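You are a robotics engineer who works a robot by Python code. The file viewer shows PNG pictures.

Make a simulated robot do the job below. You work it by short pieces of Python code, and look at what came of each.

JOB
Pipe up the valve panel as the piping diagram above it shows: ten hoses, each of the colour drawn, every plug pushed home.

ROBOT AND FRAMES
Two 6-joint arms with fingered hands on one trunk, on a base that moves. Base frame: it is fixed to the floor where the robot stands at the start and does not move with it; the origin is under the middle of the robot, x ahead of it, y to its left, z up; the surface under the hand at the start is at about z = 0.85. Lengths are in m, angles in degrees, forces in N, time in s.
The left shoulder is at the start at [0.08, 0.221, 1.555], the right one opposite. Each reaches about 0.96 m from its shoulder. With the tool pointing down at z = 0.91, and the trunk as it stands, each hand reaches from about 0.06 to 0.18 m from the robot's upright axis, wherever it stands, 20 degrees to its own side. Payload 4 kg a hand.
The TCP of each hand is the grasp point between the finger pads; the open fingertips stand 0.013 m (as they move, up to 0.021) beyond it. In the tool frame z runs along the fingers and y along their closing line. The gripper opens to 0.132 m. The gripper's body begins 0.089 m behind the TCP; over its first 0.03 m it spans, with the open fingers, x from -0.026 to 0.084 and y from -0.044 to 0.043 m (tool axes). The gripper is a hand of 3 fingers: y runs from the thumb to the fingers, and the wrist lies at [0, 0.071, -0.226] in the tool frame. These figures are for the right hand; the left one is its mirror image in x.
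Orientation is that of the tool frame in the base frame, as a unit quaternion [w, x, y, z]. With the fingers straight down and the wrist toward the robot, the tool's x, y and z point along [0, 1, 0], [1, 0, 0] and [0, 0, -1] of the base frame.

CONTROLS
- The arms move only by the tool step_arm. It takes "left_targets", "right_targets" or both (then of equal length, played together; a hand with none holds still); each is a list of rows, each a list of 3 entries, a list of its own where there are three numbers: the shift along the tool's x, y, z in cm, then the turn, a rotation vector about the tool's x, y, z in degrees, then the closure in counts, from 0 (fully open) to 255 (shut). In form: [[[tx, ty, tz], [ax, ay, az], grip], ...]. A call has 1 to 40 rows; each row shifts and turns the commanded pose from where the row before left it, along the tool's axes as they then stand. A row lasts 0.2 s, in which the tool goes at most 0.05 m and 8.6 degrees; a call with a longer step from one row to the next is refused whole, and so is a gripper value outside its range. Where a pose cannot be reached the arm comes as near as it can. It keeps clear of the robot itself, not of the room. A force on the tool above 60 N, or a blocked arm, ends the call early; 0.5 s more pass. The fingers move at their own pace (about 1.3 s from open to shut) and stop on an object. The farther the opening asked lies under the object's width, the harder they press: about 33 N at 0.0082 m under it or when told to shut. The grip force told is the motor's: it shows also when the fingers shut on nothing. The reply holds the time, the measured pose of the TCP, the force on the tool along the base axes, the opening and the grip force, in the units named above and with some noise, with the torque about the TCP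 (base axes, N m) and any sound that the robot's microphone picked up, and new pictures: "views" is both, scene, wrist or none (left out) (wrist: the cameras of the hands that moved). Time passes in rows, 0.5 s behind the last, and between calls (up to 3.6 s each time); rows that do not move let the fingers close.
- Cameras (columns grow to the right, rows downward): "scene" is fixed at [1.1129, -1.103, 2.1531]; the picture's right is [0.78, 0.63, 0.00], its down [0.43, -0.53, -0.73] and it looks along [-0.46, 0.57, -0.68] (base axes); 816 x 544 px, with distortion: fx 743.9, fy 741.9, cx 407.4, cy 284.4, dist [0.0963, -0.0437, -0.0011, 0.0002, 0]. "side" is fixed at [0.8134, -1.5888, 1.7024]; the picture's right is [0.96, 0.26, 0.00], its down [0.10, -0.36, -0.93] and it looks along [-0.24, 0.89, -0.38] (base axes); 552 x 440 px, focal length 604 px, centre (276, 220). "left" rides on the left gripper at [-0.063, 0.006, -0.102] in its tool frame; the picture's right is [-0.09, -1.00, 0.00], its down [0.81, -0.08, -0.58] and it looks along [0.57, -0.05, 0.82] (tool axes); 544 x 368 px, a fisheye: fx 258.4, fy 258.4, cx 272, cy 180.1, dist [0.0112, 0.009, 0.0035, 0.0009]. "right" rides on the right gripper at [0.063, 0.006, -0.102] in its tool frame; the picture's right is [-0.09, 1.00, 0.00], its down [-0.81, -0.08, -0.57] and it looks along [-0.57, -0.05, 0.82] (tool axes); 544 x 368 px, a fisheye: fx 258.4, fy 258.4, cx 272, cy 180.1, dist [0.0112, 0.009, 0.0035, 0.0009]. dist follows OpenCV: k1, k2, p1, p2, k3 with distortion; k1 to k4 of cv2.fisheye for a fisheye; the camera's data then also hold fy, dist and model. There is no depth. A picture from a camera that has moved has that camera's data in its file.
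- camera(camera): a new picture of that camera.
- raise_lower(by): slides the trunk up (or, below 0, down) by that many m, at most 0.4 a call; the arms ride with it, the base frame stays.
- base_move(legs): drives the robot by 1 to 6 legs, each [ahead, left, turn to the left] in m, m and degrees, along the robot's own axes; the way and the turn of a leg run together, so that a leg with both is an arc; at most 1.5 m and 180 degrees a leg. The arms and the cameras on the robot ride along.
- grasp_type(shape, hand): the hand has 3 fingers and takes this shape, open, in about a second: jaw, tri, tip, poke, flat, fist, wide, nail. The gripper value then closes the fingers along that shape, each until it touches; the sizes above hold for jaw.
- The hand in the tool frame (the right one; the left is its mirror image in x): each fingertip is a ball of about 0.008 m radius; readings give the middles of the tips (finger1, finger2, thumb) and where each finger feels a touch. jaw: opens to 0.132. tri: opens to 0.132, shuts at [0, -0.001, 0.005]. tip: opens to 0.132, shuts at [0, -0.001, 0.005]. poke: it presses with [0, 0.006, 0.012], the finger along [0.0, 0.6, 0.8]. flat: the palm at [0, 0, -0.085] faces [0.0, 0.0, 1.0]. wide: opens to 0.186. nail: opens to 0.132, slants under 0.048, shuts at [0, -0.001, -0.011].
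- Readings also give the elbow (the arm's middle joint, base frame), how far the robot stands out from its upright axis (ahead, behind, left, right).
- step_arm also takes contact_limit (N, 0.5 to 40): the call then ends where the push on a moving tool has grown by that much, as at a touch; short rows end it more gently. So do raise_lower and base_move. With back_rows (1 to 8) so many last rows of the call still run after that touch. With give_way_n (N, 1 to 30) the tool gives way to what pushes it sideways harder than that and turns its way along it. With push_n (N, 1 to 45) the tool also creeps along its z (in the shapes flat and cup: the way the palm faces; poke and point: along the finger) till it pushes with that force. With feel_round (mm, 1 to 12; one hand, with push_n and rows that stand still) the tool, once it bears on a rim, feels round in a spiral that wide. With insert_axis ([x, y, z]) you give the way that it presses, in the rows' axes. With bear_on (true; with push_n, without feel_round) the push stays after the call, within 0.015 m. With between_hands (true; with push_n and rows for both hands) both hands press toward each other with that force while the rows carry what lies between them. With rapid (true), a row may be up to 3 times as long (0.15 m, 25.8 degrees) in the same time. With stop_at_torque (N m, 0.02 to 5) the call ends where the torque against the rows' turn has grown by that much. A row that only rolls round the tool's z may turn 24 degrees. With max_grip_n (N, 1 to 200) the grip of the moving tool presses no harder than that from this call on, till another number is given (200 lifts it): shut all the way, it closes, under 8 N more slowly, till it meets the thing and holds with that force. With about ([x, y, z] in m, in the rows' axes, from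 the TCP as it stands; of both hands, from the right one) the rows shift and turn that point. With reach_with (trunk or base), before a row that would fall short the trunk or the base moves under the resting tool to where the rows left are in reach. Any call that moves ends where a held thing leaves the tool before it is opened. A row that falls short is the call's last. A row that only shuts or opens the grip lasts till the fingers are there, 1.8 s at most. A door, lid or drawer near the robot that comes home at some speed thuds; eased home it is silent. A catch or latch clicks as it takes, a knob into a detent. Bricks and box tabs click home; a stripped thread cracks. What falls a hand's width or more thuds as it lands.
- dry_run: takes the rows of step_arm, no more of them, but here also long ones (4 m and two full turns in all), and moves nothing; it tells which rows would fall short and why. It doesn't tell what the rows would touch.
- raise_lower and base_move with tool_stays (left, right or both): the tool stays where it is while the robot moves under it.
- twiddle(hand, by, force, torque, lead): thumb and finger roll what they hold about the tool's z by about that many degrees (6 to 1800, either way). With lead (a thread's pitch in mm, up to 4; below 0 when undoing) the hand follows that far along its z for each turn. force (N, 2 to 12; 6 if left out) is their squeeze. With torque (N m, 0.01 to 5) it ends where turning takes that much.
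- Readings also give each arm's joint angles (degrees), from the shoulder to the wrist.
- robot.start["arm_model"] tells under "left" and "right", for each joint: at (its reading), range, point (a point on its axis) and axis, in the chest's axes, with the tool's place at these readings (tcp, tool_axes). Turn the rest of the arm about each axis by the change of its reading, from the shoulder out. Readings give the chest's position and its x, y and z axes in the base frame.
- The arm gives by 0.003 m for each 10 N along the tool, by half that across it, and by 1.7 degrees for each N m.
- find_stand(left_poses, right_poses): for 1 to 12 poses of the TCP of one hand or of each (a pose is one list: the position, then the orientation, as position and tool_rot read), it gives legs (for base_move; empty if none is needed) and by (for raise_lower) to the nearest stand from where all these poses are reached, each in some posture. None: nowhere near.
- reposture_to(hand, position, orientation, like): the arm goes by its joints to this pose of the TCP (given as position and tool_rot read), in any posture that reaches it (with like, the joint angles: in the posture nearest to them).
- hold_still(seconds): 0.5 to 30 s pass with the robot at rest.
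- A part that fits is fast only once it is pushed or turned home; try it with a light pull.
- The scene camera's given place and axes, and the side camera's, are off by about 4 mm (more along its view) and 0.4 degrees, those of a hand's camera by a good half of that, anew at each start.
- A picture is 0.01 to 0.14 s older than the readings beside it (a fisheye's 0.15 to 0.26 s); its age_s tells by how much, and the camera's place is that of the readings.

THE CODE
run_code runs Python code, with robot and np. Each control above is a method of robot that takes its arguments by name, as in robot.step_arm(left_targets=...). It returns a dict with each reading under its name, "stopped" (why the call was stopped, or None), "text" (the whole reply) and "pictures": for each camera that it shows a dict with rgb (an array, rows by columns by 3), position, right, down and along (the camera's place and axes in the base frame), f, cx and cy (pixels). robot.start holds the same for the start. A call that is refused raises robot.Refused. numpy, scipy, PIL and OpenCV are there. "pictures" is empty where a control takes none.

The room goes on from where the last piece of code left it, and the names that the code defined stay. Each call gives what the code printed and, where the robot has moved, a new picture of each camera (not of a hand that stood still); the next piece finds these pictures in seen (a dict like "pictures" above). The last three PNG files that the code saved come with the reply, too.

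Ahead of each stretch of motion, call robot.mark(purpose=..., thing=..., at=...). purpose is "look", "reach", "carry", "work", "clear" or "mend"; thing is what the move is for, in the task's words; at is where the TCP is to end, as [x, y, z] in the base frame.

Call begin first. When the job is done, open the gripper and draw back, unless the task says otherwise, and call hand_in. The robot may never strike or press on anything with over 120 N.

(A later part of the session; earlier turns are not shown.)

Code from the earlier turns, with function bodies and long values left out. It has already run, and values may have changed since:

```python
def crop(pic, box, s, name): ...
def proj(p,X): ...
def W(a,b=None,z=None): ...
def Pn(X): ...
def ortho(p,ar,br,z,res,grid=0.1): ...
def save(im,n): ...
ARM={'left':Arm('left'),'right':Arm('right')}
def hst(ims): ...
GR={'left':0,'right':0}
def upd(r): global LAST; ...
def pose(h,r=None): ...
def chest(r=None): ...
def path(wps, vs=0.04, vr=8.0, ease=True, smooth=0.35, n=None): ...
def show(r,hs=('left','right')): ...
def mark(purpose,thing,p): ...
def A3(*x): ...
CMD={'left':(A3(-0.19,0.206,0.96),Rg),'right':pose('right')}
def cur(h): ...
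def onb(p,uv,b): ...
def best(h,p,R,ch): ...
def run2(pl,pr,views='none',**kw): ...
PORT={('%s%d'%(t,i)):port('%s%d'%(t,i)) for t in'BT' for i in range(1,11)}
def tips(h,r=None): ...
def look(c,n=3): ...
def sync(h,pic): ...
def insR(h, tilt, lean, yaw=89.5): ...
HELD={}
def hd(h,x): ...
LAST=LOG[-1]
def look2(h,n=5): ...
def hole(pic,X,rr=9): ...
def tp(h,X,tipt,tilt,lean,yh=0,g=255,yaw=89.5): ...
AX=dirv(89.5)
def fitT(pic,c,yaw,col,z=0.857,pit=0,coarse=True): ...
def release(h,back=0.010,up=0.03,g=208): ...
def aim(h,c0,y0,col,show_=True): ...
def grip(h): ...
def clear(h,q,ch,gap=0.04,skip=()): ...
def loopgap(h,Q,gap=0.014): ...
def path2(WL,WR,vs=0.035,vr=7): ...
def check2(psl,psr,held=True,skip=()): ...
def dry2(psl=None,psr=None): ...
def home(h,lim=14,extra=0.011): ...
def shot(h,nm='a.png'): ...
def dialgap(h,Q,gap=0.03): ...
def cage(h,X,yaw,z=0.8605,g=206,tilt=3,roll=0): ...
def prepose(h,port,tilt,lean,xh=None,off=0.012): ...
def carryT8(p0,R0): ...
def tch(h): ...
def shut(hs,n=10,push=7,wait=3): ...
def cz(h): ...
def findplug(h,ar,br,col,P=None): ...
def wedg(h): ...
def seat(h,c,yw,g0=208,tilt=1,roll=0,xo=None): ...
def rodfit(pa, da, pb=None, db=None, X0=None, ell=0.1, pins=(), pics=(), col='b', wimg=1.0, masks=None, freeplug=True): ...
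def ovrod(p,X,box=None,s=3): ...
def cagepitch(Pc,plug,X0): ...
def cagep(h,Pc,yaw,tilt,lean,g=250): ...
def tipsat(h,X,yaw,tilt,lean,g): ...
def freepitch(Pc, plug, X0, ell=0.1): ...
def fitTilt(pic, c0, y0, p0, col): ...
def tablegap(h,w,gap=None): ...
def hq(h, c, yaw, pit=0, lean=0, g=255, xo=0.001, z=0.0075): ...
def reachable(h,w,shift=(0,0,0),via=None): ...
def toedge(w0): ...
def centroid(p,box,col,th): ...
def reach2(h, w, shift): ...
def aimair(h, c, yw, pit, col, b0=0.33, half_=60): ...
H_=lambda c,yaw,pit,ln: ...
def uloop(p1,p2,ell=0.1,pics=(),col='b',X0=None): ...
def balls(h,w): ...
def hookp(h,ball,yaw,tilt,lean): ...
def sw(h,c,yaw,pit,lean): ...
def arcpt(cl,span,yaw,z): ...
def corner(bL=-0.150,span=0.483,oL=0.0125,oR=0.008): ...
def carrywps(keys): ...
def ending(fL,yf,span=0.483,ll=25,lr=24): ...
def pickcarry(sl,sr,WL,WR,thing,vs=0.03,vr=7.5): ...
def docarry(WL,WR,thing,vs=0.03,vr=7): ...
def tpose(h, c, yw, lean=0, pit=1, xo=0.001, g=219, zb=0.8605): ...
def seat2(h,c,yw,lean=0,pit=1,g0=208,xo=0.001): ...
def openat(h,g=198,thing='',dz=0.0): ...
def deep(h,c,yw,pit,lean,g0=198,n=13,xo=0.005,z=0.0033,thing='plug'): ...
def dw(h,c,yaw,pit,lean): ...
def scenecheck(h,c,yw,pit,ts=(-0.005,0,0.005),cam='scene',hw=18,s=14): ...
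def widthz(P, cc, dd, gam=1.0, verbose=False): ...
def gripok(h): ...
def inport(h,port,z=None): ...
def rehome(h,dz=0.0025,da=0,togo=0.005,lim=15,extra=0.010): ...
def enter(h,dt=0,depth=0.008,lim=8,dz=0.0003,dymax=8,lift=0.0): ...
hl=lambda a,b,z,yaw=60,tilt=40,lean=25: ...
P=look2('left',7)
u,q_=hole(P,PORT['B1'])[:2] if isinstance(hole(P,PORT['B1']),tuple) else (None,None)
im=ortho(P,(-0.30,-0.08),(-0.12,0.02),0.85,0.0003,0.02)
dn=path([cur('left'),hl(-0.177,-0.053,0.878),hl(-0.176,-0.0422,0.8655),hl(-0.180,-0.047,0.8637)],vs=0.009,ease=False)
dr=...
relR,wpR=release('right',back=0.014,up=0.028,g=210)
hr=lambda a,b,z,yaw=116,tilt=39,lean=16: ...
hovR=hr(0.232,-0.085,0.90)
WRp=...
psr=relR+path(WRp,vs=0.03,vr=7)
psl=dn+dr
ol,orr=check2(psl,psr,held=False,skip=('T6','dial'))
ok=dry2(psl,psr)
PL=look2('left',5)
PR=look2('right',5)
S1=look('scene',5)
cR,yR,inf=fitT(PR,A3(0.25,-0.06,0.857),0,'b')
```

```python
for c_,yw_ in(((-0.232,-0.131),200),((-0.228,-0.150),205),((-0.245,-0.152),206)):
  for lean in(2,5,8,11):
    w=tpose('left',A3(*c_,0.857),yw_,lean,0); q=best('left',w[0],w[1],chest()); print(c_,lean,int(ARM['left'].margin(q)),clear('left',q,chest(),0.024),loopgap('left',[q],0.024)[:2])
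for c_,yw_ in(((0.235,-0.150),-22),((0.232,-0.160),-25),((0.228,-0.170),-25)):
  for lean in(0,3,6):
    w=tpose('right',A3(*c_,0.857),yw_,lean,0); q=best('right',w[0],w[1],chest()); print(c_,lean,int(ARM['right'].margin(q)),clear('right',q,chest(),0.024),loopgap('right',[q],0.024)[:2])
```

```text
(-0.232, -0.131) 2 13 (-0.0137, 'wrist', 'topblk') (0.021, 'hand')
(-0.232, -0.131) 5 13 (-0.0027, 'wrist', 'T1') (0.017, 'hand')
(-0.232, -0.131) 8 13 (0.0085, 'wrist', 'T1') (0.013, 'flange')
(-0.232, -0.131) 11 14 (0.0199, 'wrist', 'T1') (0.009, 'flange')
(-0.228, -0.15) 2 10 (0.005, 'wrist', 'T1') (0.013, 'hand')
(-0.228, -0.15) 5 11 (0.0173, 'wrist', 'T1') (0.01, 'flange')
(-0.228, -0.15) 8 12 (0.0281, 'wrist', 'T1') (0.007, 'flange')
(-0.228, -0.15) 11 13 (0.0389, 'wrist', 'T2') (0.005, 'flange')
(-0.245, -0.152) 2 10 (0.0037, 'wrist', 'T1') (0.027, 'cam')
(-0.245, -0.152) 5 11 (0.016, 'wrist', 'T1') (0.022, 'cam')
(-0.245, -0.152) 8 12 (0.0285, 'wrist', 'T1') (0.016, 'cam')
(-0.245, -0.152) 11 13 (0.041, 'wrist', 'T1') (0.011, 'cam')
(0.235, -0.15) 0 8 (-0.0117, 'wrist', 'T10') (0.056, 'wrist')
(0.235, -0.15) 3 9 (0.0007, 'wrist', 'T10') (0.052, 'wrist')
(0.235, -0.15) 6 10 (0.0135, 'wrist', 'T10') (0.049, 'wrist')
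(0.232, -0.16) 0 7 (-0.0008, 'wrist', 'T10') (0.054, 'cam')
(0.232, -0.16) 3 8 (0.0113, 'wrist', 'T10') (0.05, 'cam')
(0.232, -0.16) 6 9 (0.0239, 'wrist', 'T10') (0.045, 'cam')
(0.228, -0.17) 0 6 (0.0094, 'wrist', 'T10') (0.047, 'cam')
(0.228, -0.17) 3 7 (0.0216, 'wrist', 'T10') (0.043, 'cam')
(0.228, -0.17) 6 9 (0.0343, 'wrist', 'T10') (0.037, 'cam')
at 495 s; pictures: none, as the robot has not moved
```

```python
dnR=path([cur('right'),hr(0.248,-0.048,0.880),hr(0.249,-0.037,0.866),hr(0.249,-0.043,0.863)],vs=0.012,ease=False)
drR=path([dnR[-1],hr(0.247,-0.075,0.863,110,34,16),hr(0.239,-0.146,0.862,88,18,16)],vs=0.016,vr=5)
k1=drR[-1]; gp=tpose('right',A3(0.233,-0.161,0.857),-22,4,1)
upR=path([k1,(k1[0]+A3(0.008,0.002,0.02),insR('right',14,16,76),250),(A3(0.258,-0.158,0.893),insR('right',6,12,28),220),(gp[0]+A3(0.004,-0.001,0.025),gp[1],205)],vs=0.03,vr=8)
gl=tpose('left',A3(-0.232,-0.131,0.857),200,8.5,0)
psl=path([cur('left'),(A3(-0.276,-0.128,0.888),insR('left',20,20,80),250),(A3(-0.285,-0.15,0.895),insR('left',6,16,135),225),(A3(-0.268,-0.143,0.892),insR('left',0,10,190),206),(gl[0]+A3(-0.004,-0.002,0.024),gl[1],205)],vs=0.03,vr=7.5)
psr=dnR+drR+upR
ol,orr=check2(psl,psr,held=False,skip=('dial',)); ok=dry2(psl,psr); print(np.round(ol['m']),np.round(orr['m'])); print([loopgap('left',[q],0.02)[0] for q in ol['Q']],dialgap('right',orr['Q'])); print([c[0] for c in ol['C']],[c[0] for c in orr['C']])
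```

```text
left n 19 ikerr 0.0000 margin 7.1@16 [   4.   16.   62.    4. -108.    8.] maxstep 8 clear 0.014 wrist-topblk@18 end [   2.   18.   59.    9. -107.   18.]
right n 31 ikerr 0.0000 margin 3.1@28 [   5.   14.   63.    5. -112.   11.] maxstep 7 clear 0.010 finger-botblk@4 end [   6.   15.   62.   10. -112.   18.]
arms ((np.float64(0.212), 'shoulder', 'shoulder'), 5) loops (0.004, 'cam', 'h3', 16, array([-0.176, -0.156,  1.016])) (0.02, 'cam', 'h8', 26, array([ 0.137, -0.183,  1.019]))
left row max 1.7 cm 7.3 deg; right row max 1.5 cm 7.7 deg; 
dry: every row is in reach
[63. 57. 52. 46. 41. 36. 31. 26. 22. 18. 15. 13. 11.  9.  8.  7.  7.  8.  8.] [67. 69. 66. 62. 58. 56. 58. 61. 64. 67. 68. 62. 57. 53. 51. 48. 43. 36. 31. 26. 22. 18. 14. 11.  8.  6.  4.  3.  3.  3.  3.]
[0.075, 0.077, 0.073, 0.068, 0.064, 0.06, 0.056, 0.054, 0.052, 0.05, 0.042, 0.031, 0.02, 0.012, 0.007, 0.005, 0.004, 0.012, 0.015] (0.056, 'cam', 5)
[0.0711, 0.0855, 0.0868, 0.0883, 0.0894, 0.0906, 0.0921, 0.0863, 0.0798, 0.0726, 0.0649, 0.0574, 0.0502, 0.0435, 0.0372, 0.0315, 0.0242, 0.0173, 0.0143] [0.0202, 0.0138, 0.0109, 0.0104, 0.0101, 0.0153, 0.0175, 0.024, 0.0341, 0.0443, 0.0551, 0.0637, 0.0686, 0.0718, 0.0732, 0.0793, 0.0774, 0.0762, 0.0759, 0.0707, 0.066, 0.0621, 0.0591, 0.0557, 0.0521, 0.0461, 0.039, 0.033, 0.028, 0.0252, 0.0242]
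at 495 s; pictures: scene, side
```

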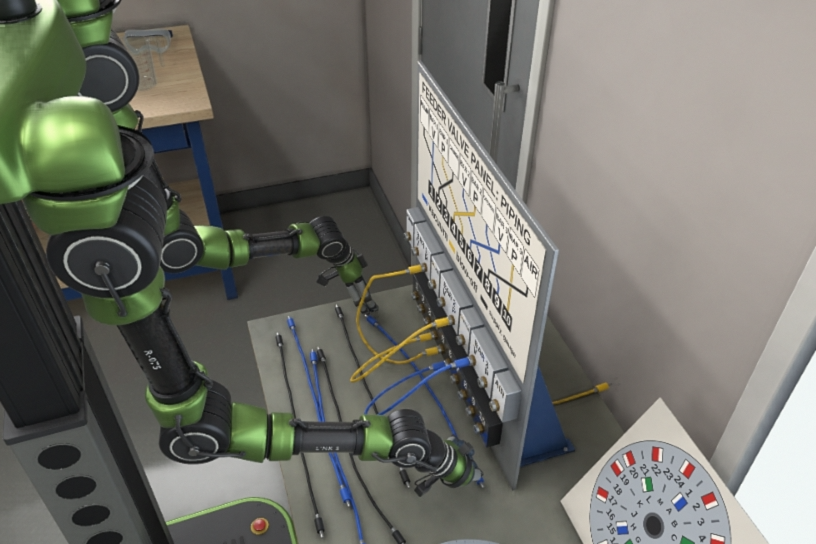

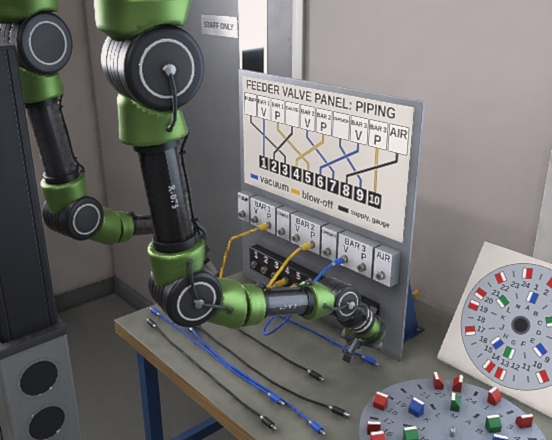

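```python
n1=len(dnR)+len(drR); pl_=psl+[psl[-1]]*(len(psr)-len(psl))
mark('work','rear blue hose: draw its right plug away from the panel',k1[0]); r=run2(pl_[:n1],psr[:n1]); print(r['stopped'],r['right_contact_force'])
if not r['stopped']:
    mark('reach','rear blue hose, both plugs',psr[-1][0]); r=run2(pl_[n1:],psr[n1:],views='wrist'); show(r)
```

```text
None [0.7, 0.1, 0.3]
left p [-0.2355 -0.1339  0.8901] F [ 0.1812 -0.835   0.1   ] M [-0.0415  0.009   0.01  ] gap 0.0236 gf 0.0 q [   1.6   16.7   60.7    9.2 -107.5   17.6]
right p [ 0.2366 -0.1623  0.8918] F [-0.6613  0.2877 -0.1   ] M [-0.0114 -0.0192 -0.03  ] gap 0.0257 gf 0.1 q [   5.8   13.8   64.4    9.8 -112.7   18. ]
t 502.6 chest [-0.0055 -0.6435  1.5844] {'stopped': None, "left joints allow a turn about the tool's z of": [190.0, -150.0], "right joints allow a turn about the tool's z of": [150.0, -190.0]}
at 503 s; pictures: scene, right, left, side
```

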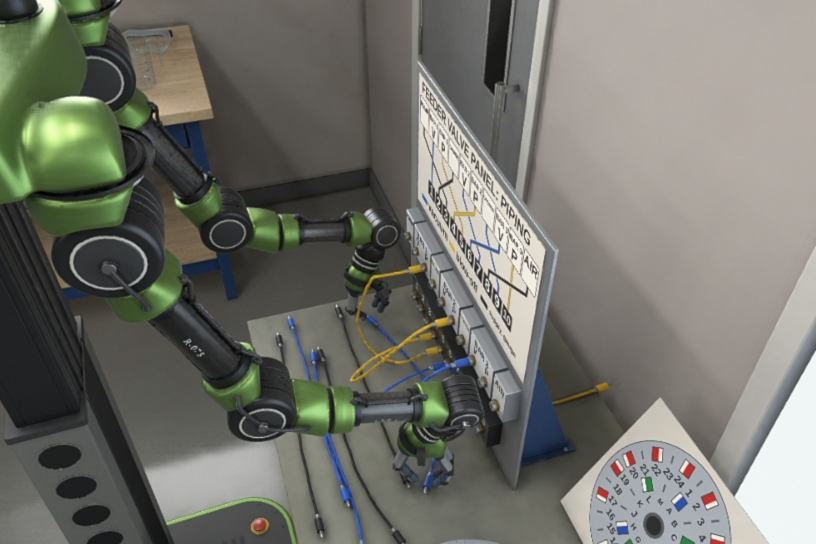

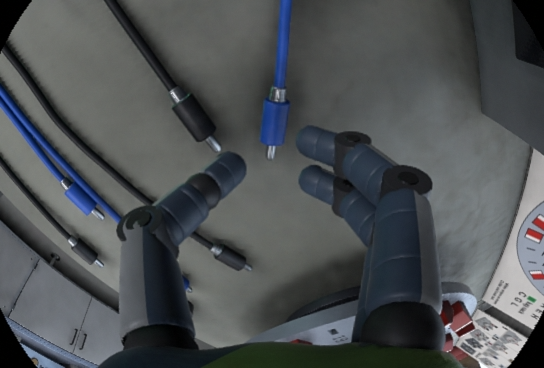

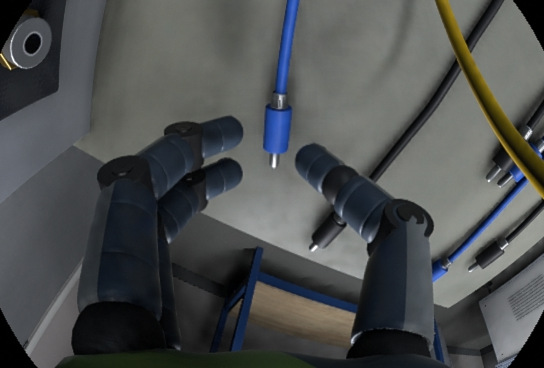

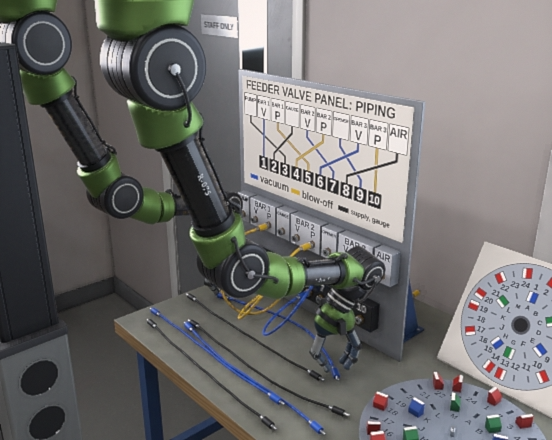

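```python
cL,yL,imL=aim('left',(-0.232,-0.131),200,'b'); cR,yR,imR=aim('right',(0.224,-0.158),-24,'b'); save(hst([imL,imR]),'a.png'); print('span',np.linalg.norm(cL-cR))
XN={'left':np.array([5.,0.5,3.2,-4,0]),'right':np.array([-5.5,0.7,3.0,-4,0])}
def homeinfo(h,port,tilt,lean,xh=None,gap=0.012):
    xh=XN[h] if xh is None else xh; cc,dd=hd(h,xh); w=tp(h,PORT[port]+0.013*AX,cc+0.026*dd,tilt,lean,xh[3]); q=best(h,w[0],w[1],chest())
    if q is None: return None
    return int(ARM[h].margin(q)),clear(h,q,chest(),gap,skip=(port,('tip','topblk'),('tip','botblk'),'dial')),loopgap(h,[q],gap)[:3]
for h,leans in(('right',(4,6,8,10,12,14)),('left',(-8,-5,-2,1))):
    for tilt in(5,8):
        for lean in leans: print(h,tilt,lean,homeinfo(h,'B7',tilt,lean))
for lean in(12,18,24): print('T5 left',lean,homeinfo('left','T5',0,lean),'right',homeinfo('right','T5',0,lean))
```

```text
left plug [-0.2311 -0.1309  0.857 ] 201.0 bloom 0.43 rms 0.15 tool [-2.9 -4.2 33.8]
right plug [ 0.2287 -0.1544  0.857 ] -33.8 bloom 0.41 rms 0.33 tool [11.   1.9 34.6]
span 0.46042692512496
right 5 4 (25, (-0.0026, 'flange', 'T7'), (0.001, 'flange', 'h6'))
right 5 6 (26, (-0.0034, 'flange', 'T7'), (0.005, 'flange', 'h6'))
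right 5 8 (27, (-0.0036, 'flange', 'T7'), (0.01, 'flange', 'h6'))
right 5 10 (27, (-0.0036, 'flange', 'T7'), (0.009, 'hand', 'h8'))
right 5 12 (28, (-0.0035, 'flange', 'T7'), (0.006, 'hand', 'h8'))
right 5 14 (29, (-0.0032, 'flange', 'T7'), (0.004, 'hand', 'h8'))
right 8 4 (26, (-0.0018, 'flange', 'T6'), (-0.0, 'flange', 'h6'))
right 8 6 (27, (0.0025, 'flange', 'T6'), (0.004, 'flange', 'h6'))
right 8 8 (28, (0.0042, 'flange', 'T7'), (0.009, 'flange', 'h6'))
right 8 10 (29, (0.0042, 'flange', 'T7'), (0.01, 'hand', 'h8'))
right 8 12 (29, (0.0042, 'flange', 'T7'), (0.007, 'hand', 'h8'))
right 8 14 (30, (0.0026, 'hand', 'T8'), (0.005, 'hand', 'h8'))
left 5 -8 None
left 5 -5 None
left 5 -2 None
left 5 1 None
left 8 -8 None
left 8 -5 None
left 8 -2 None
left 8 1 None
T5 left 12 (5, (0.0076, 'finger', 'topblk'), (0.029, 'finger', 'h6')) right (4, (0.0062, 'wrist', 'panel'), (0.018, 'finger', 'h6'))
T5 left 18 (6, (0.0076, 'finger', 'topblk'), (0.031, 'finger', 'h6')) right (5, (0.0025, 'finger', 'T6'), (0.015, 'finger', 'h6'))
T5 left 24 (8, (0.0068, 'finger', 'T4'), (0.033, 'finger', 'h6')) right (7, (-0.0024, 'finger', 'T6'), (0.012, 'finger', 'h6'))
at 503 s; pictures: a.png
```

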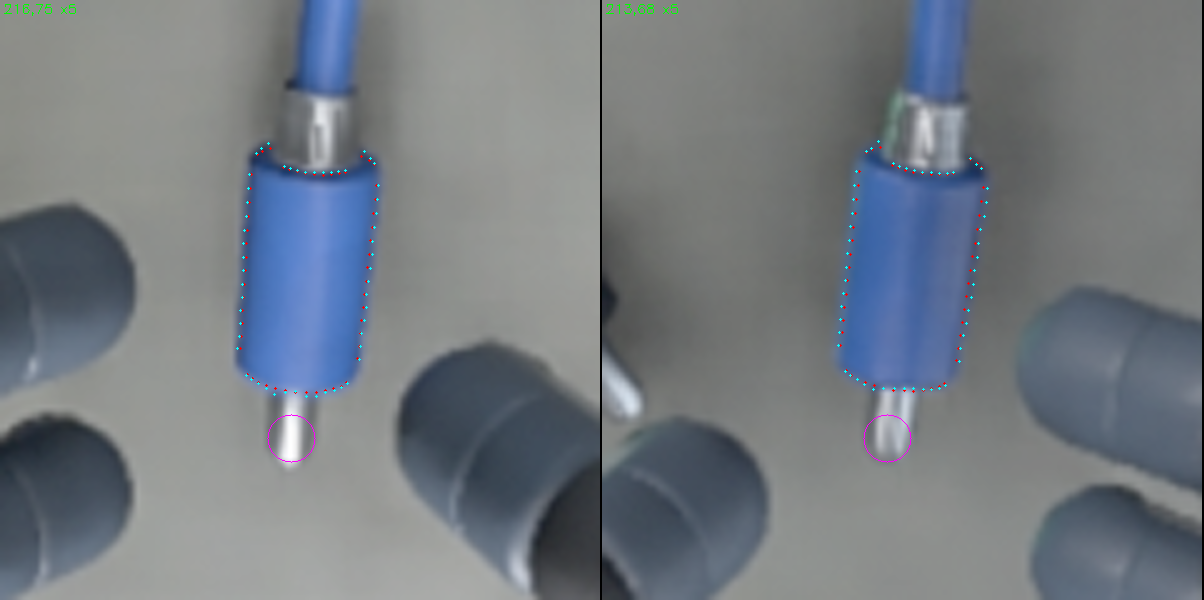

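```python
EB=-0.4215
HELD['left']=(A3(0.001,-0.001,0.0075),A3(1,0,0)); HELD['right']=(A3(-0.001,-0.001,0.0075),A3(-1,0,0))
def ending(fL,yf,span=0.485,ll=28,lr=28,zl=0.872):
    return [((fL[0]+0.009,fL[1]-0.001,zl,180+yf+3,4,ll-2),(yf+2.5,span-0.003,0.895,yf+2,8,lr-2)),
            ((fL[0]+0.001,fL[1],0.865,180+yf,2,ll),(yf+0.2,span-0.001,0.871,yf,3,lr)),
            ((fL[0],fL[1],0.858,180+yf,-1,ll),(yf,span,0.858,yf,-1,lr))]
fL,fR,yf=corner(bL=-0.142,span=0.485,oL=0.009,oR=0.005); print(fL,fR,yf)
keys=[((-0.240,-0.134,0.862,188,1,10),(-7,0.477,0.882,-25,2,8)),
      ((-0.264,-0.137,0.867,173,2,14),(-14,0.481,0.905,-20,6,14)),
      ((-0.300,-0.140,0.872,159,4,20),(-24,0.481,0.912,-26,10,21))]+ending(fL,yf)
WL,WR=carrywps(keys)
sl=seat2('left',cL,yL,8.5,0); sr=seat2('right',cR,yR,4.5,1)
n=max(len(sl),len(sr)); sl=[sl[0]]*(n-len(sl))+sl; sr=[sr[0]]*(n-len(sr))+sr
pl,pr=path2([sl[-1][:2]+(255,)]+WL,[sr[-1][:2]+(255,)]+WR,vs=0.03,vr=7)
ol,orr=check2(sl+pl,sr+pr); ok=dry2(sl+pl,sr+pr)
print([loopgap('right',[q])[0] for q in orr['Q']]); print([loopgap('left',[q])[0] for q in ol['Q']]); print(np.round(ol['m']),np.round(orr['m']))
print([tablegap('left',w)[0] for w in pl[-4:]],[tablegap('right',w)[0] for w in pr[-4:]])
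for h,c,y in(('left',fL,180+yf+8),('right',fR,yf-4)):
    w=hq(h,c+A3(0,0,0.001),y,-1,30,255,0.005,0.0036); print(h,tablegap(h,w,0.011),tablegap(h,w,0.03))
```

```text
[-0.3355 -0.142   0.857 ] [ 0.0573 -0.4265  0.857 ] -35.91595740906551
left n 22 ikerr 0.0000 margin 9.6@0 [   1.   18.   57.   10. -105.   18.] maxstep 6 clear 0.010 wrist-T1@4 end [ 18.   9.  67.  -9. -83. -53.]
right n 22 ikerr 0.0000 margin 2.4@9 [  -1.   -2.   87.    7. -113.   24.] maxstep 8 clear 0.014 wrist-T10@4 end [-60. -23.  98.  12. -72.  93.]
arms ((np.float64(0.135), 'elbow', 'wrist'), 18) loops (-0.007, 'cam', 'h3', 9, array([-0.174, -0.167,  0.991])) (-0.003, 'cam', 'h8', 9, array([ 0.129, -0.209,  0.99 ]))
span [0.468 0.46  0.469 0.482 0.483 0.482 0.483 0.485] max 0.485
left row max 0.9 cm 5.8 deg; right row max 2.7 cm 4.1 deg; 
dry: every row is in reach
[0.037, 0.044, 0.046, 0.048, 0.048, 0.048, 0.034, 0.014, -0.0, -0.003, 0.016, 0.036, 0.047, 0.053, 0.067, 0.082, 0.101, 0.119, 0.137, 0.155, 0.162, 0.164]
[0.011, 0.011, 0.01, 0.011, 0.011, 0.012, 0.014, 0.01, -0.001, -0.007, -0.0, 0.012, 0.023, 0.036, 0.049, 0.061, 0.075, 0.088, 0.1, 0.114, 0.12, 0.121]
[10. 10. 11. 13. 14. 13. 12. 12. 12. 12. 13. 15. 16. 18. 20. 22. 25. 27. 29. 32. 32. 32.] [ 5.  7.  9. 10. 11. 10.  7.  4.  3.  2.  3.  4.  6.  8. 10. 13. 16. 20. 24. 33. 39. 43.]
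[0.012, 0.0109, 0.0085, 0.0072] [0.0343, 0.0183, 0.009, 0.0064]
left (0.0001, 'tip') (0.0037, 'tip')
right (0.0005, 'tip') (0.0066, 'tip')
at 503 s; pictures: scene, side
```

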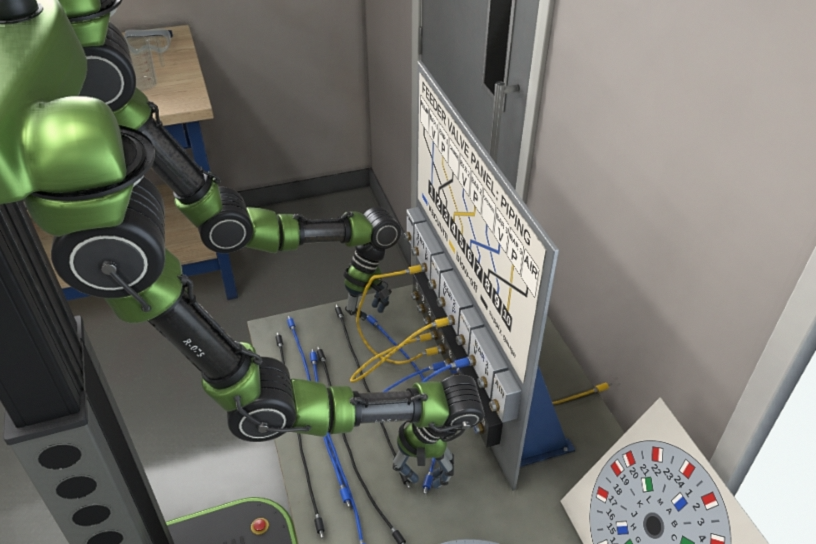

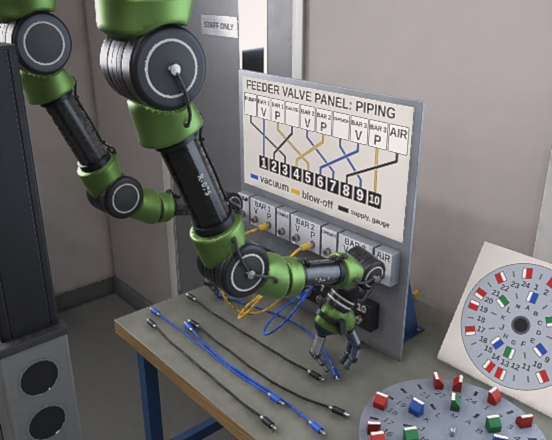

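```python
fL,fR,yf=corner(bL=-0.142,span=0.485,oL=0.0105,oR=0.0065)
keys=[((-0.240,-0.133,0.862,189,-1,9.5),(-7,0.477,0.882,-25,0,8)),
      ((-0.264,-0.134,0.865,175,-4,11),(-14.5,0.481,0.902,-21,-1,14)),
      ((-0.300,-0.139,0.872,159,3,19),(-24,0.481,0.912,-26,9,21))]+ending(fL,yf)
WL,WR=carrywps(keys)
pl,pr=path2([sl[-1][:2]+(255,)]+WL,[sr[-1][:2]+(255,)]+WR,vs=0.03,vr=7)
ol,orr=check2(sl+pl,sr+pr); ok=dry2(sl+pl,sr+pr)
def pickcarry(sl,sr,WL,WR,thing,vs=0.03,vr=7):
    mark('reach',thing+', both plugs',sr[-1][0]); r=run2(sl,sr); r=shut(('left','right'),n=8,push=5,wait=2); tch('left'); tch('right'); print('wedge',round(wedg('left'),1),round(wedg('right'),1),tips('left')[:,2],tips('right')[:,2])
    if not(gripok('left') and gripok('right')) or max(tips('left')[:,2].min(),tips('right')[:,2].min())>0.8622: print('POOR GRIP'); return r
    return docarry(WL,WR,thing,vs,vr)
if ok and loopgap('left',ol['Q'])[0]>-0.002 and loopgap('right',orr['Q'])[0]>-0.002 and ol['clear']>0.006 and orr['margin']>0.5:
    r=pickcarry(sl,sr,WL,WR,'blue hose')
```

```text
left n 22 ikerr 0.0000 margin 9.6@0 [   1.   18.   57.   10. -105.   18.] maxstep 7 clear 0.010 wrist-T1@4 end [ 19.   9.  67.  -9. -83. -54.]
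right n 22 ikerr 0.0000 margin 3.7@8 [   5.    1.   82.   10. -111.   20.] maxstep 10 clear 0.014 wrist-T10@4 end [-61. -23.  98.  12. -72.  94.]
arms ((np.float64(0.133), 'elbow', 'wrist'), 18) loops (0.003, 'cam', 'h3', 8, array([-0.174, -0.164,  0.997])) (0.005, 'cam', 'h8', 8, array([ 0.134, -0.197,  1.004]))
span [0.468 0.46  0.47  0.482 0.483 0.482 0.483 0.485] max 0.485
left row max 0.9 cm 5.6 deg; right row max 2.7 cm 4.1 deg; 
dry: every row is in reach
left gap 10.8 gf 7.9 tips [[12.1, 4.9], [12.9, 4.5], [-13.3, 2.5]] d [[1.0, -5.1, 2.6], [0.2, -5.3, 3.4], [0.5, 7.1, 2.0]]  
right gap 11.8 gf 7.7 tips [[14.7, 5.2], [12.8, 5.4], [-12.4, 2.9]] d [[0.4, -8.1, 1.0], [1.6, -5.8, 0.2], [-1.0, 5.2, 2.3]]  
wedge 22.8 14.2 [0.8641 0.8647 0.8628] [0.8603 0.8604 0.8608]
POOR GRIP
at 506 s; pictures: scene, right, left, side
```

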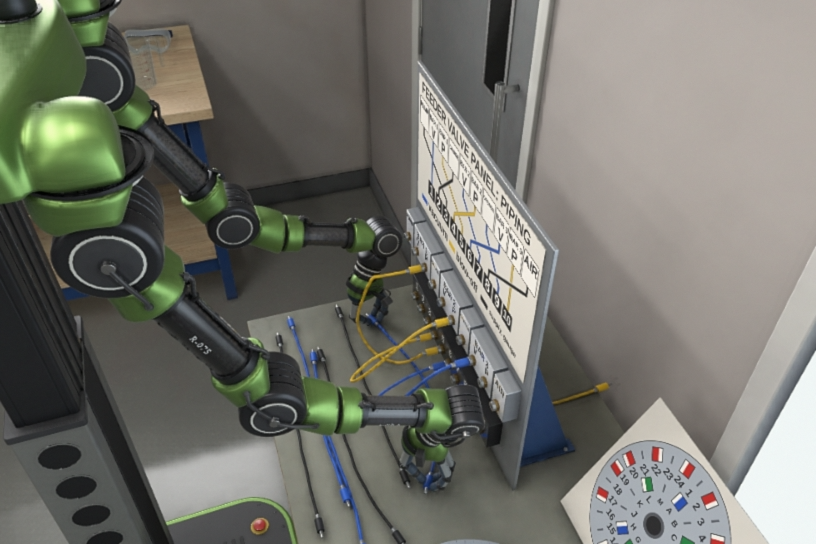

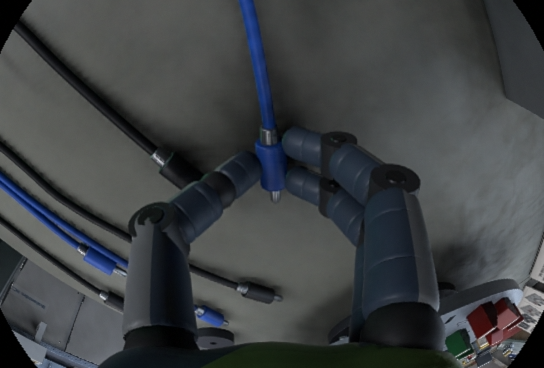

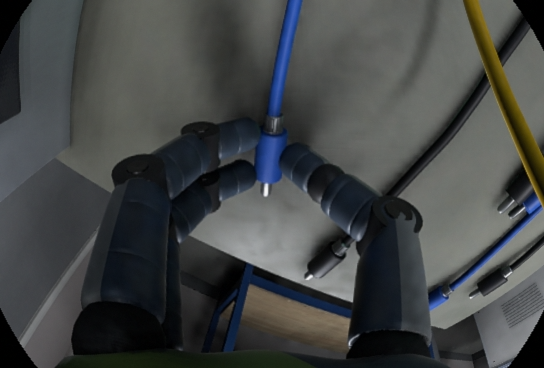

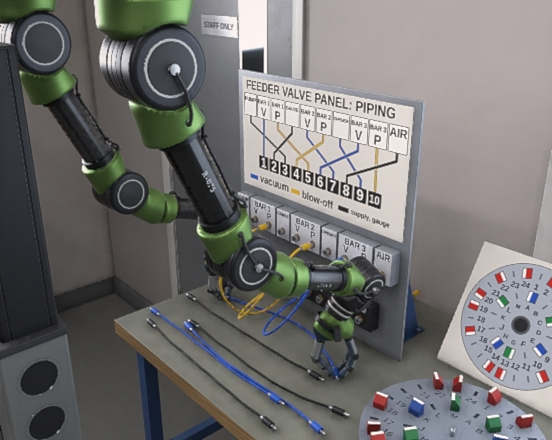

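```python
def reseat(h,thing):
    p,R=pose(h); mark('reach',thing+': seat the fingers lower',p-A3(0,0,0.003)); Z=[0,0,0]
    r=upd(robot.step_arm(**{h+'_targets':[[Z,Z,214],[Z,Z,214],[Z,Z,214],[Z,Z,255]]},push_n=6,max_grip_n=8)); GR[h]=255; CMD[h]=pose(h); tch(h); print(wedg(h),pose(h)[0],tips(h)[:,2],LAST[h+'_contact_force']); return r
print(LAST['left_contact_force'],LAST['left_moment'],LAST['right_contact_force'])
r=reseat('left','blue hose, left plug')
if gripok('left') and gripok('right'): r=docarry(WL,WR,'blue hose')
```

```text
[0.0, -0.6, 1.4] [0.0, -0.03, -0.03] [0.2, -0.2, 3.5]
left gap 9.2 gf 8.0 tips [[12.1, 4.9], [11.7, 4.4], [-14.3, 3.7]] d [[1.5, -6.5, 2.7], [1.1, -5.7, 3.6], [1.2, 6.6, 1.3]]  
19.279667666490482 [-0.2308 -0.1308  0.8674] [0.8643 0.8648 0.8616] [-0.8, -0.7, 3.2]
left p [-0.2523 -0.1325  0.8681] F [0.8107 0.4035 0.1   ] M [-0.0163  0.0252  0.02  ] gap 0.0094 gf 7.7 q [   3.8   17.7   55.4    1.6 -103.    -3.3]
right p [ 0.2213 -0.2201  0.8983] F [-0.4987  0.0355 -0.9   ] M [-0.0217  0.0336  0.03  ] gap 0.0 gf 3.5 q [   3.9   -1.2   85.1   10.4 -110.8   20.8]
t 509.7 chest [-0.0056 -0.6434  1.5844] {'stopped': 'stopped in row 7 (right hand): the held thing left the tool; the commanded pose is now the measured one', 'left_touch': [[-0.0106, 0.0049, 0.007], [0.0125, 0.0058, 0.0068], [0.0, -0.006, 0.0066]], "left joints allow a turn about the tool's z of": [170.0, -170.0], "right joints allow a turn about the tool's z of": [140.0, -190.0], 'stopped in row 7 (right hand)': 'the held thing left the tool; the commanded pose is now the measured one'}
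left gap 9.4 gf 7.7 tips [[11.3, 4.8], [11.5, 4.9], [-13.1, 1.9]] d [[1.5, -6.4, 2.2], [0.2, -5.7, 1.9], [0.1, 7.1, 4.7]]  stopped in row 7 (right hand): the held thing left the tool; the commanded pose is now the measured one
right gap 0.0 gf 3.5 tips [[5.9, 4.6], [7.2, 6.0], [-7.8, 3.5]] d [None, None, None]  stopped in row 7 (right hand): the held thing left the tool; the commanded pose is now the measured one
26.103057649059252 99
at 510 s; pictures: scene, right, left, side
```

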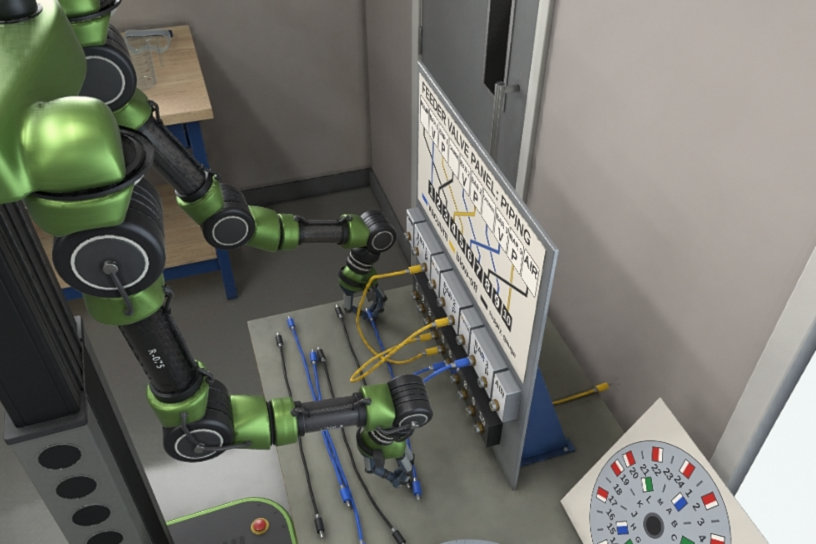

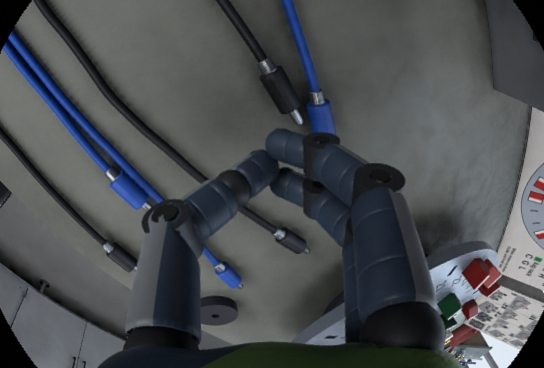

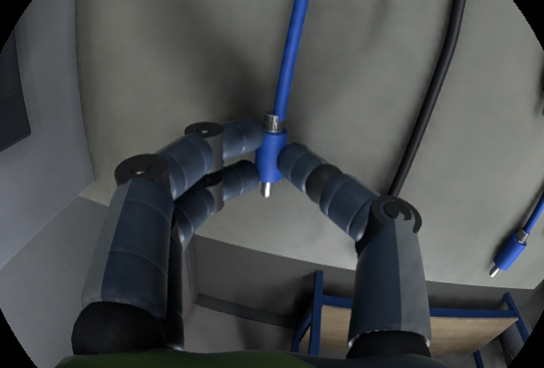

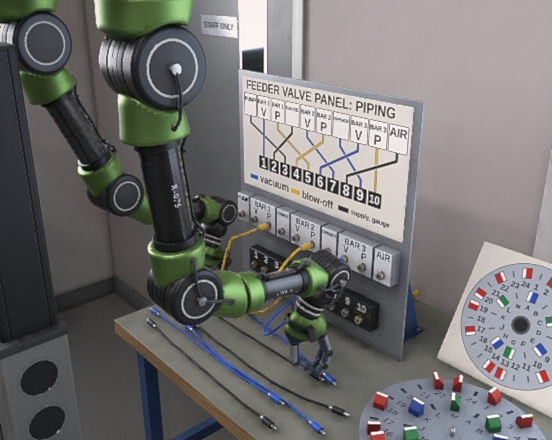

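```python
PR=look2('right',5); sync('right',PR); S1=look('scene',7); D1=look('side',7)
save(ortho(PR,(0.10,0.34),(-0.30,-0.10),0.857,0.0004,0.02),'a.png'); crop(S1,(340,270,470,430),6,'b.png'); crop(D1,(190,270,360,400),6,'c.png')
c_,y_,inf=fitT(PR,A3(0.232,-0.183,0.857),-15,'b'); print(c_,y_,inf['bloom'],inf['rms']); print(pose('left')[0]+pose('left')[1]@A3(0.001,-0.001,0.0085))
```

```text
[ 0.2268 -0.1802  0.857 ] -9.963270647599966 0.83 0.43
[-0.2528 -0.132   0.8595]
at 510 s; pictures: a.png, b.png, c.png
```

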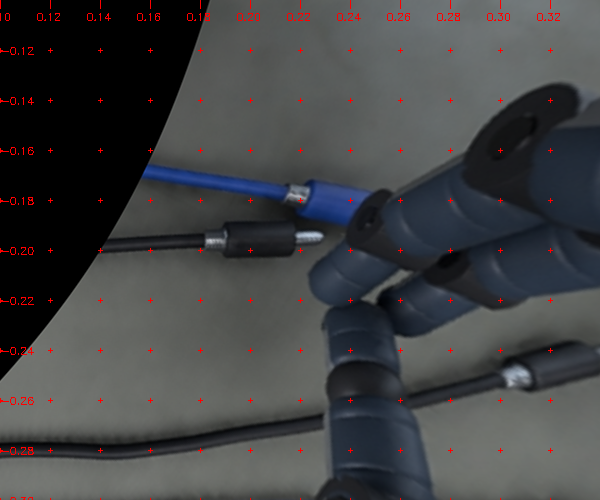

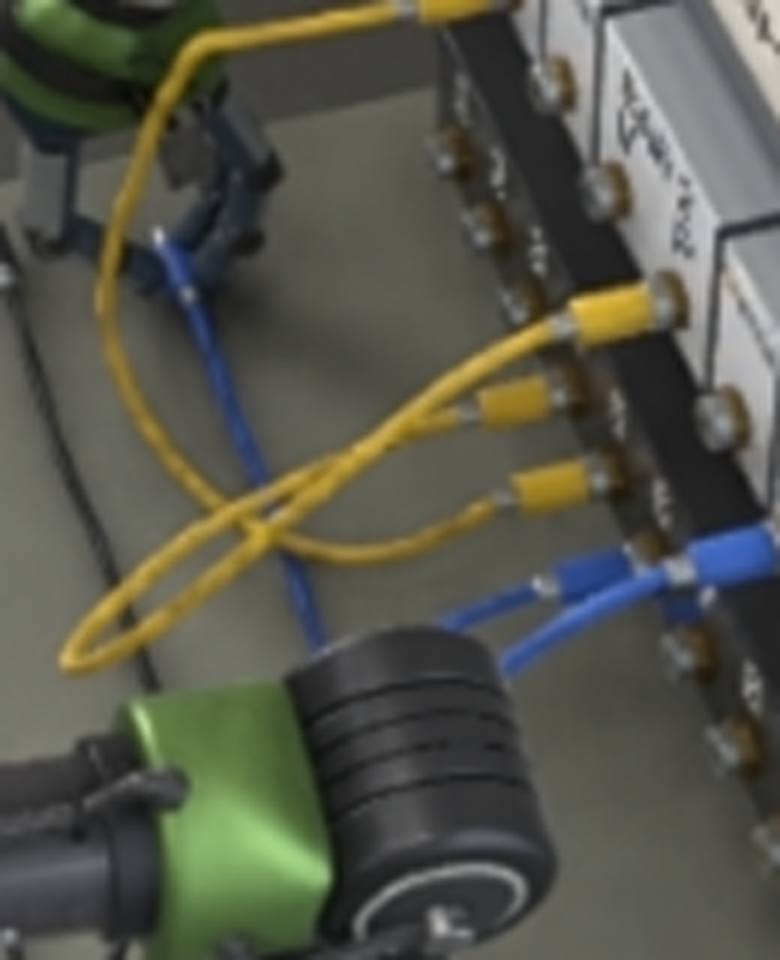

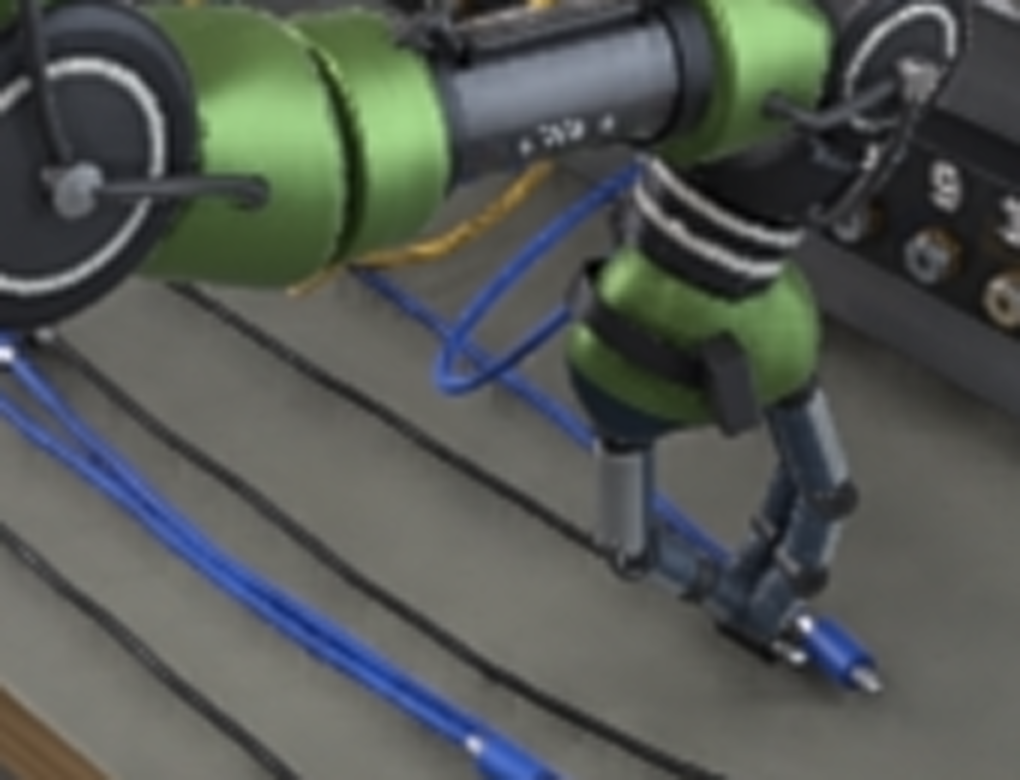

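```python
wl=sw('left',A3(-0.2435,-0.132,0.859),178,-3,10); gp=tpose('right',A3(0.246,-0.181,0.857),-10,3,1)
psr=path([cur('right'),(A3(0.236,-0.196,0.895),gp[1],212),(gp[0]+A3(0,0,0.022),gp[1],203)],vs=0.012); psr+=[psr[-1]]
psl=path([cur('left'),wl],vs=0.003)
ol,orr=check2(psl,psr,held=False); ok=dry2(psl,psr)
if ok and ol['clear']>0.005:
    mark('mend','blue hose, right plug that slipped',gp[0]); r=run2(psl,psr,views='wrist'); tch('left'); print(wedg('left'))
    cR,yR,im=aim('right',(0.246,-0.181),-10,'b'); save(im,'a.png')
```

```text
left n 6 ikerr 0.0000 margin 12.3@0 [   4.   19.   54.    1. -103.   -4.] maxstep 1 clear 0.014 wrist-T1@0 end [   2.   19.   54.   -0. -102.   -6.]
right n 8 ikerr 0.0000 margin -1.3@3 [   5.    9.   71.    4. -116.    8.] maxstep 5 clear 0.035 wrist-T10@6 end [   6.   13.   65.    3. -114.    6.]
arms ((np.float64(0.212), 'shoulder', 'shoulder'), 0) loops (-0.0, 'cam', 'h3', 5, array([-0.174, -0.167,  0.991])) (0.003, 'cam', 'h8', 0, array([ 0.134, -0.197,  1.004]))
left row max 0.2 cm 1.0 deg; right row max 0.9 cm 5.0 deg; 
dry: right hand would fall short: row 4 (row 4: joint 5 at its end (1 is at the shoulder); short by 0.009 m and 4.0 degrees; another posture of the arm reaches the last pose; with reach_with the robot looks for a place from which the rows are in reach)
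left fingertips at the last pose, as now bent (base frame): [[0.271, -0.171, 0.864], [0.251, -0.157, 0.863], [0.248, -0.184, 0.861]]
right fingertips at the last pose, as now bent (base frame): [[0.632, -0.465, 0.883], [0.65, -0.482, 0.883], [0.636, -0.479, 0.884]]
at 510 s; pictures: scene, side
```

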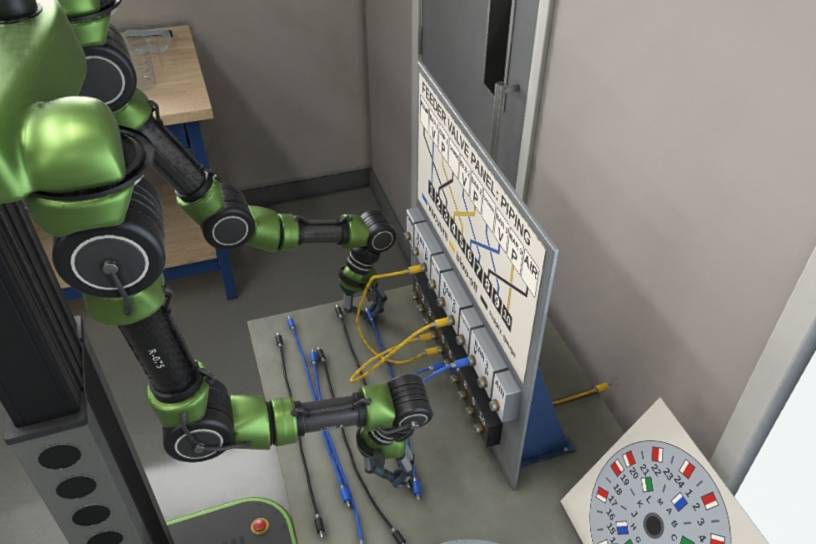

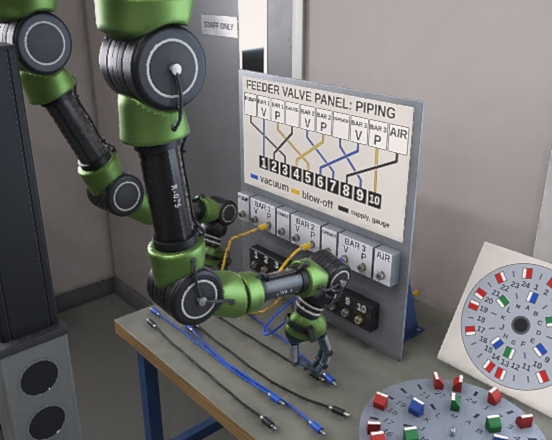

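```python
gp=tpose('right',A3(0.246,-0.181,0.857),-10,5,1)
psr=path([cur('right'),(A3(0.236,-0.196,0.894),insR('right',1,9,-14),212),(gp[0]+A3(0,0,0.021),gp[1],203)],vs=0.012); psr+=[psr[-1]]
ok=dry2(psl,psr)
if ok:
    mark('mend','blue hose, right plug that slipped',gp[0]); r=run2(psl,psr,views='wrist'); tch('left'); print(wedg('left'))
    cR,yR,im=aim('right',(0.246,-0.181),-10,'b'); save(im,'a.png')
```

```text
dry: every row is in reach
left gap 9.4 gf 7.9 tips [[11.3, 4.8], [11.5, 4.9], [-13.1, 1.9]] d [[1.3, -6.9, 2.4], [-0.1, -6.3, 2.5], [0.2, 7.1, 4.8]]  
27.236315200035104
right plug [ 0.2427 -0.1806  0.857 ] -10.6 bloom 0.43 rms 0.23 tool [ 2.1 -1.9 29. ]
at 512 s; pictures: scene, right, left, side, a.png
```

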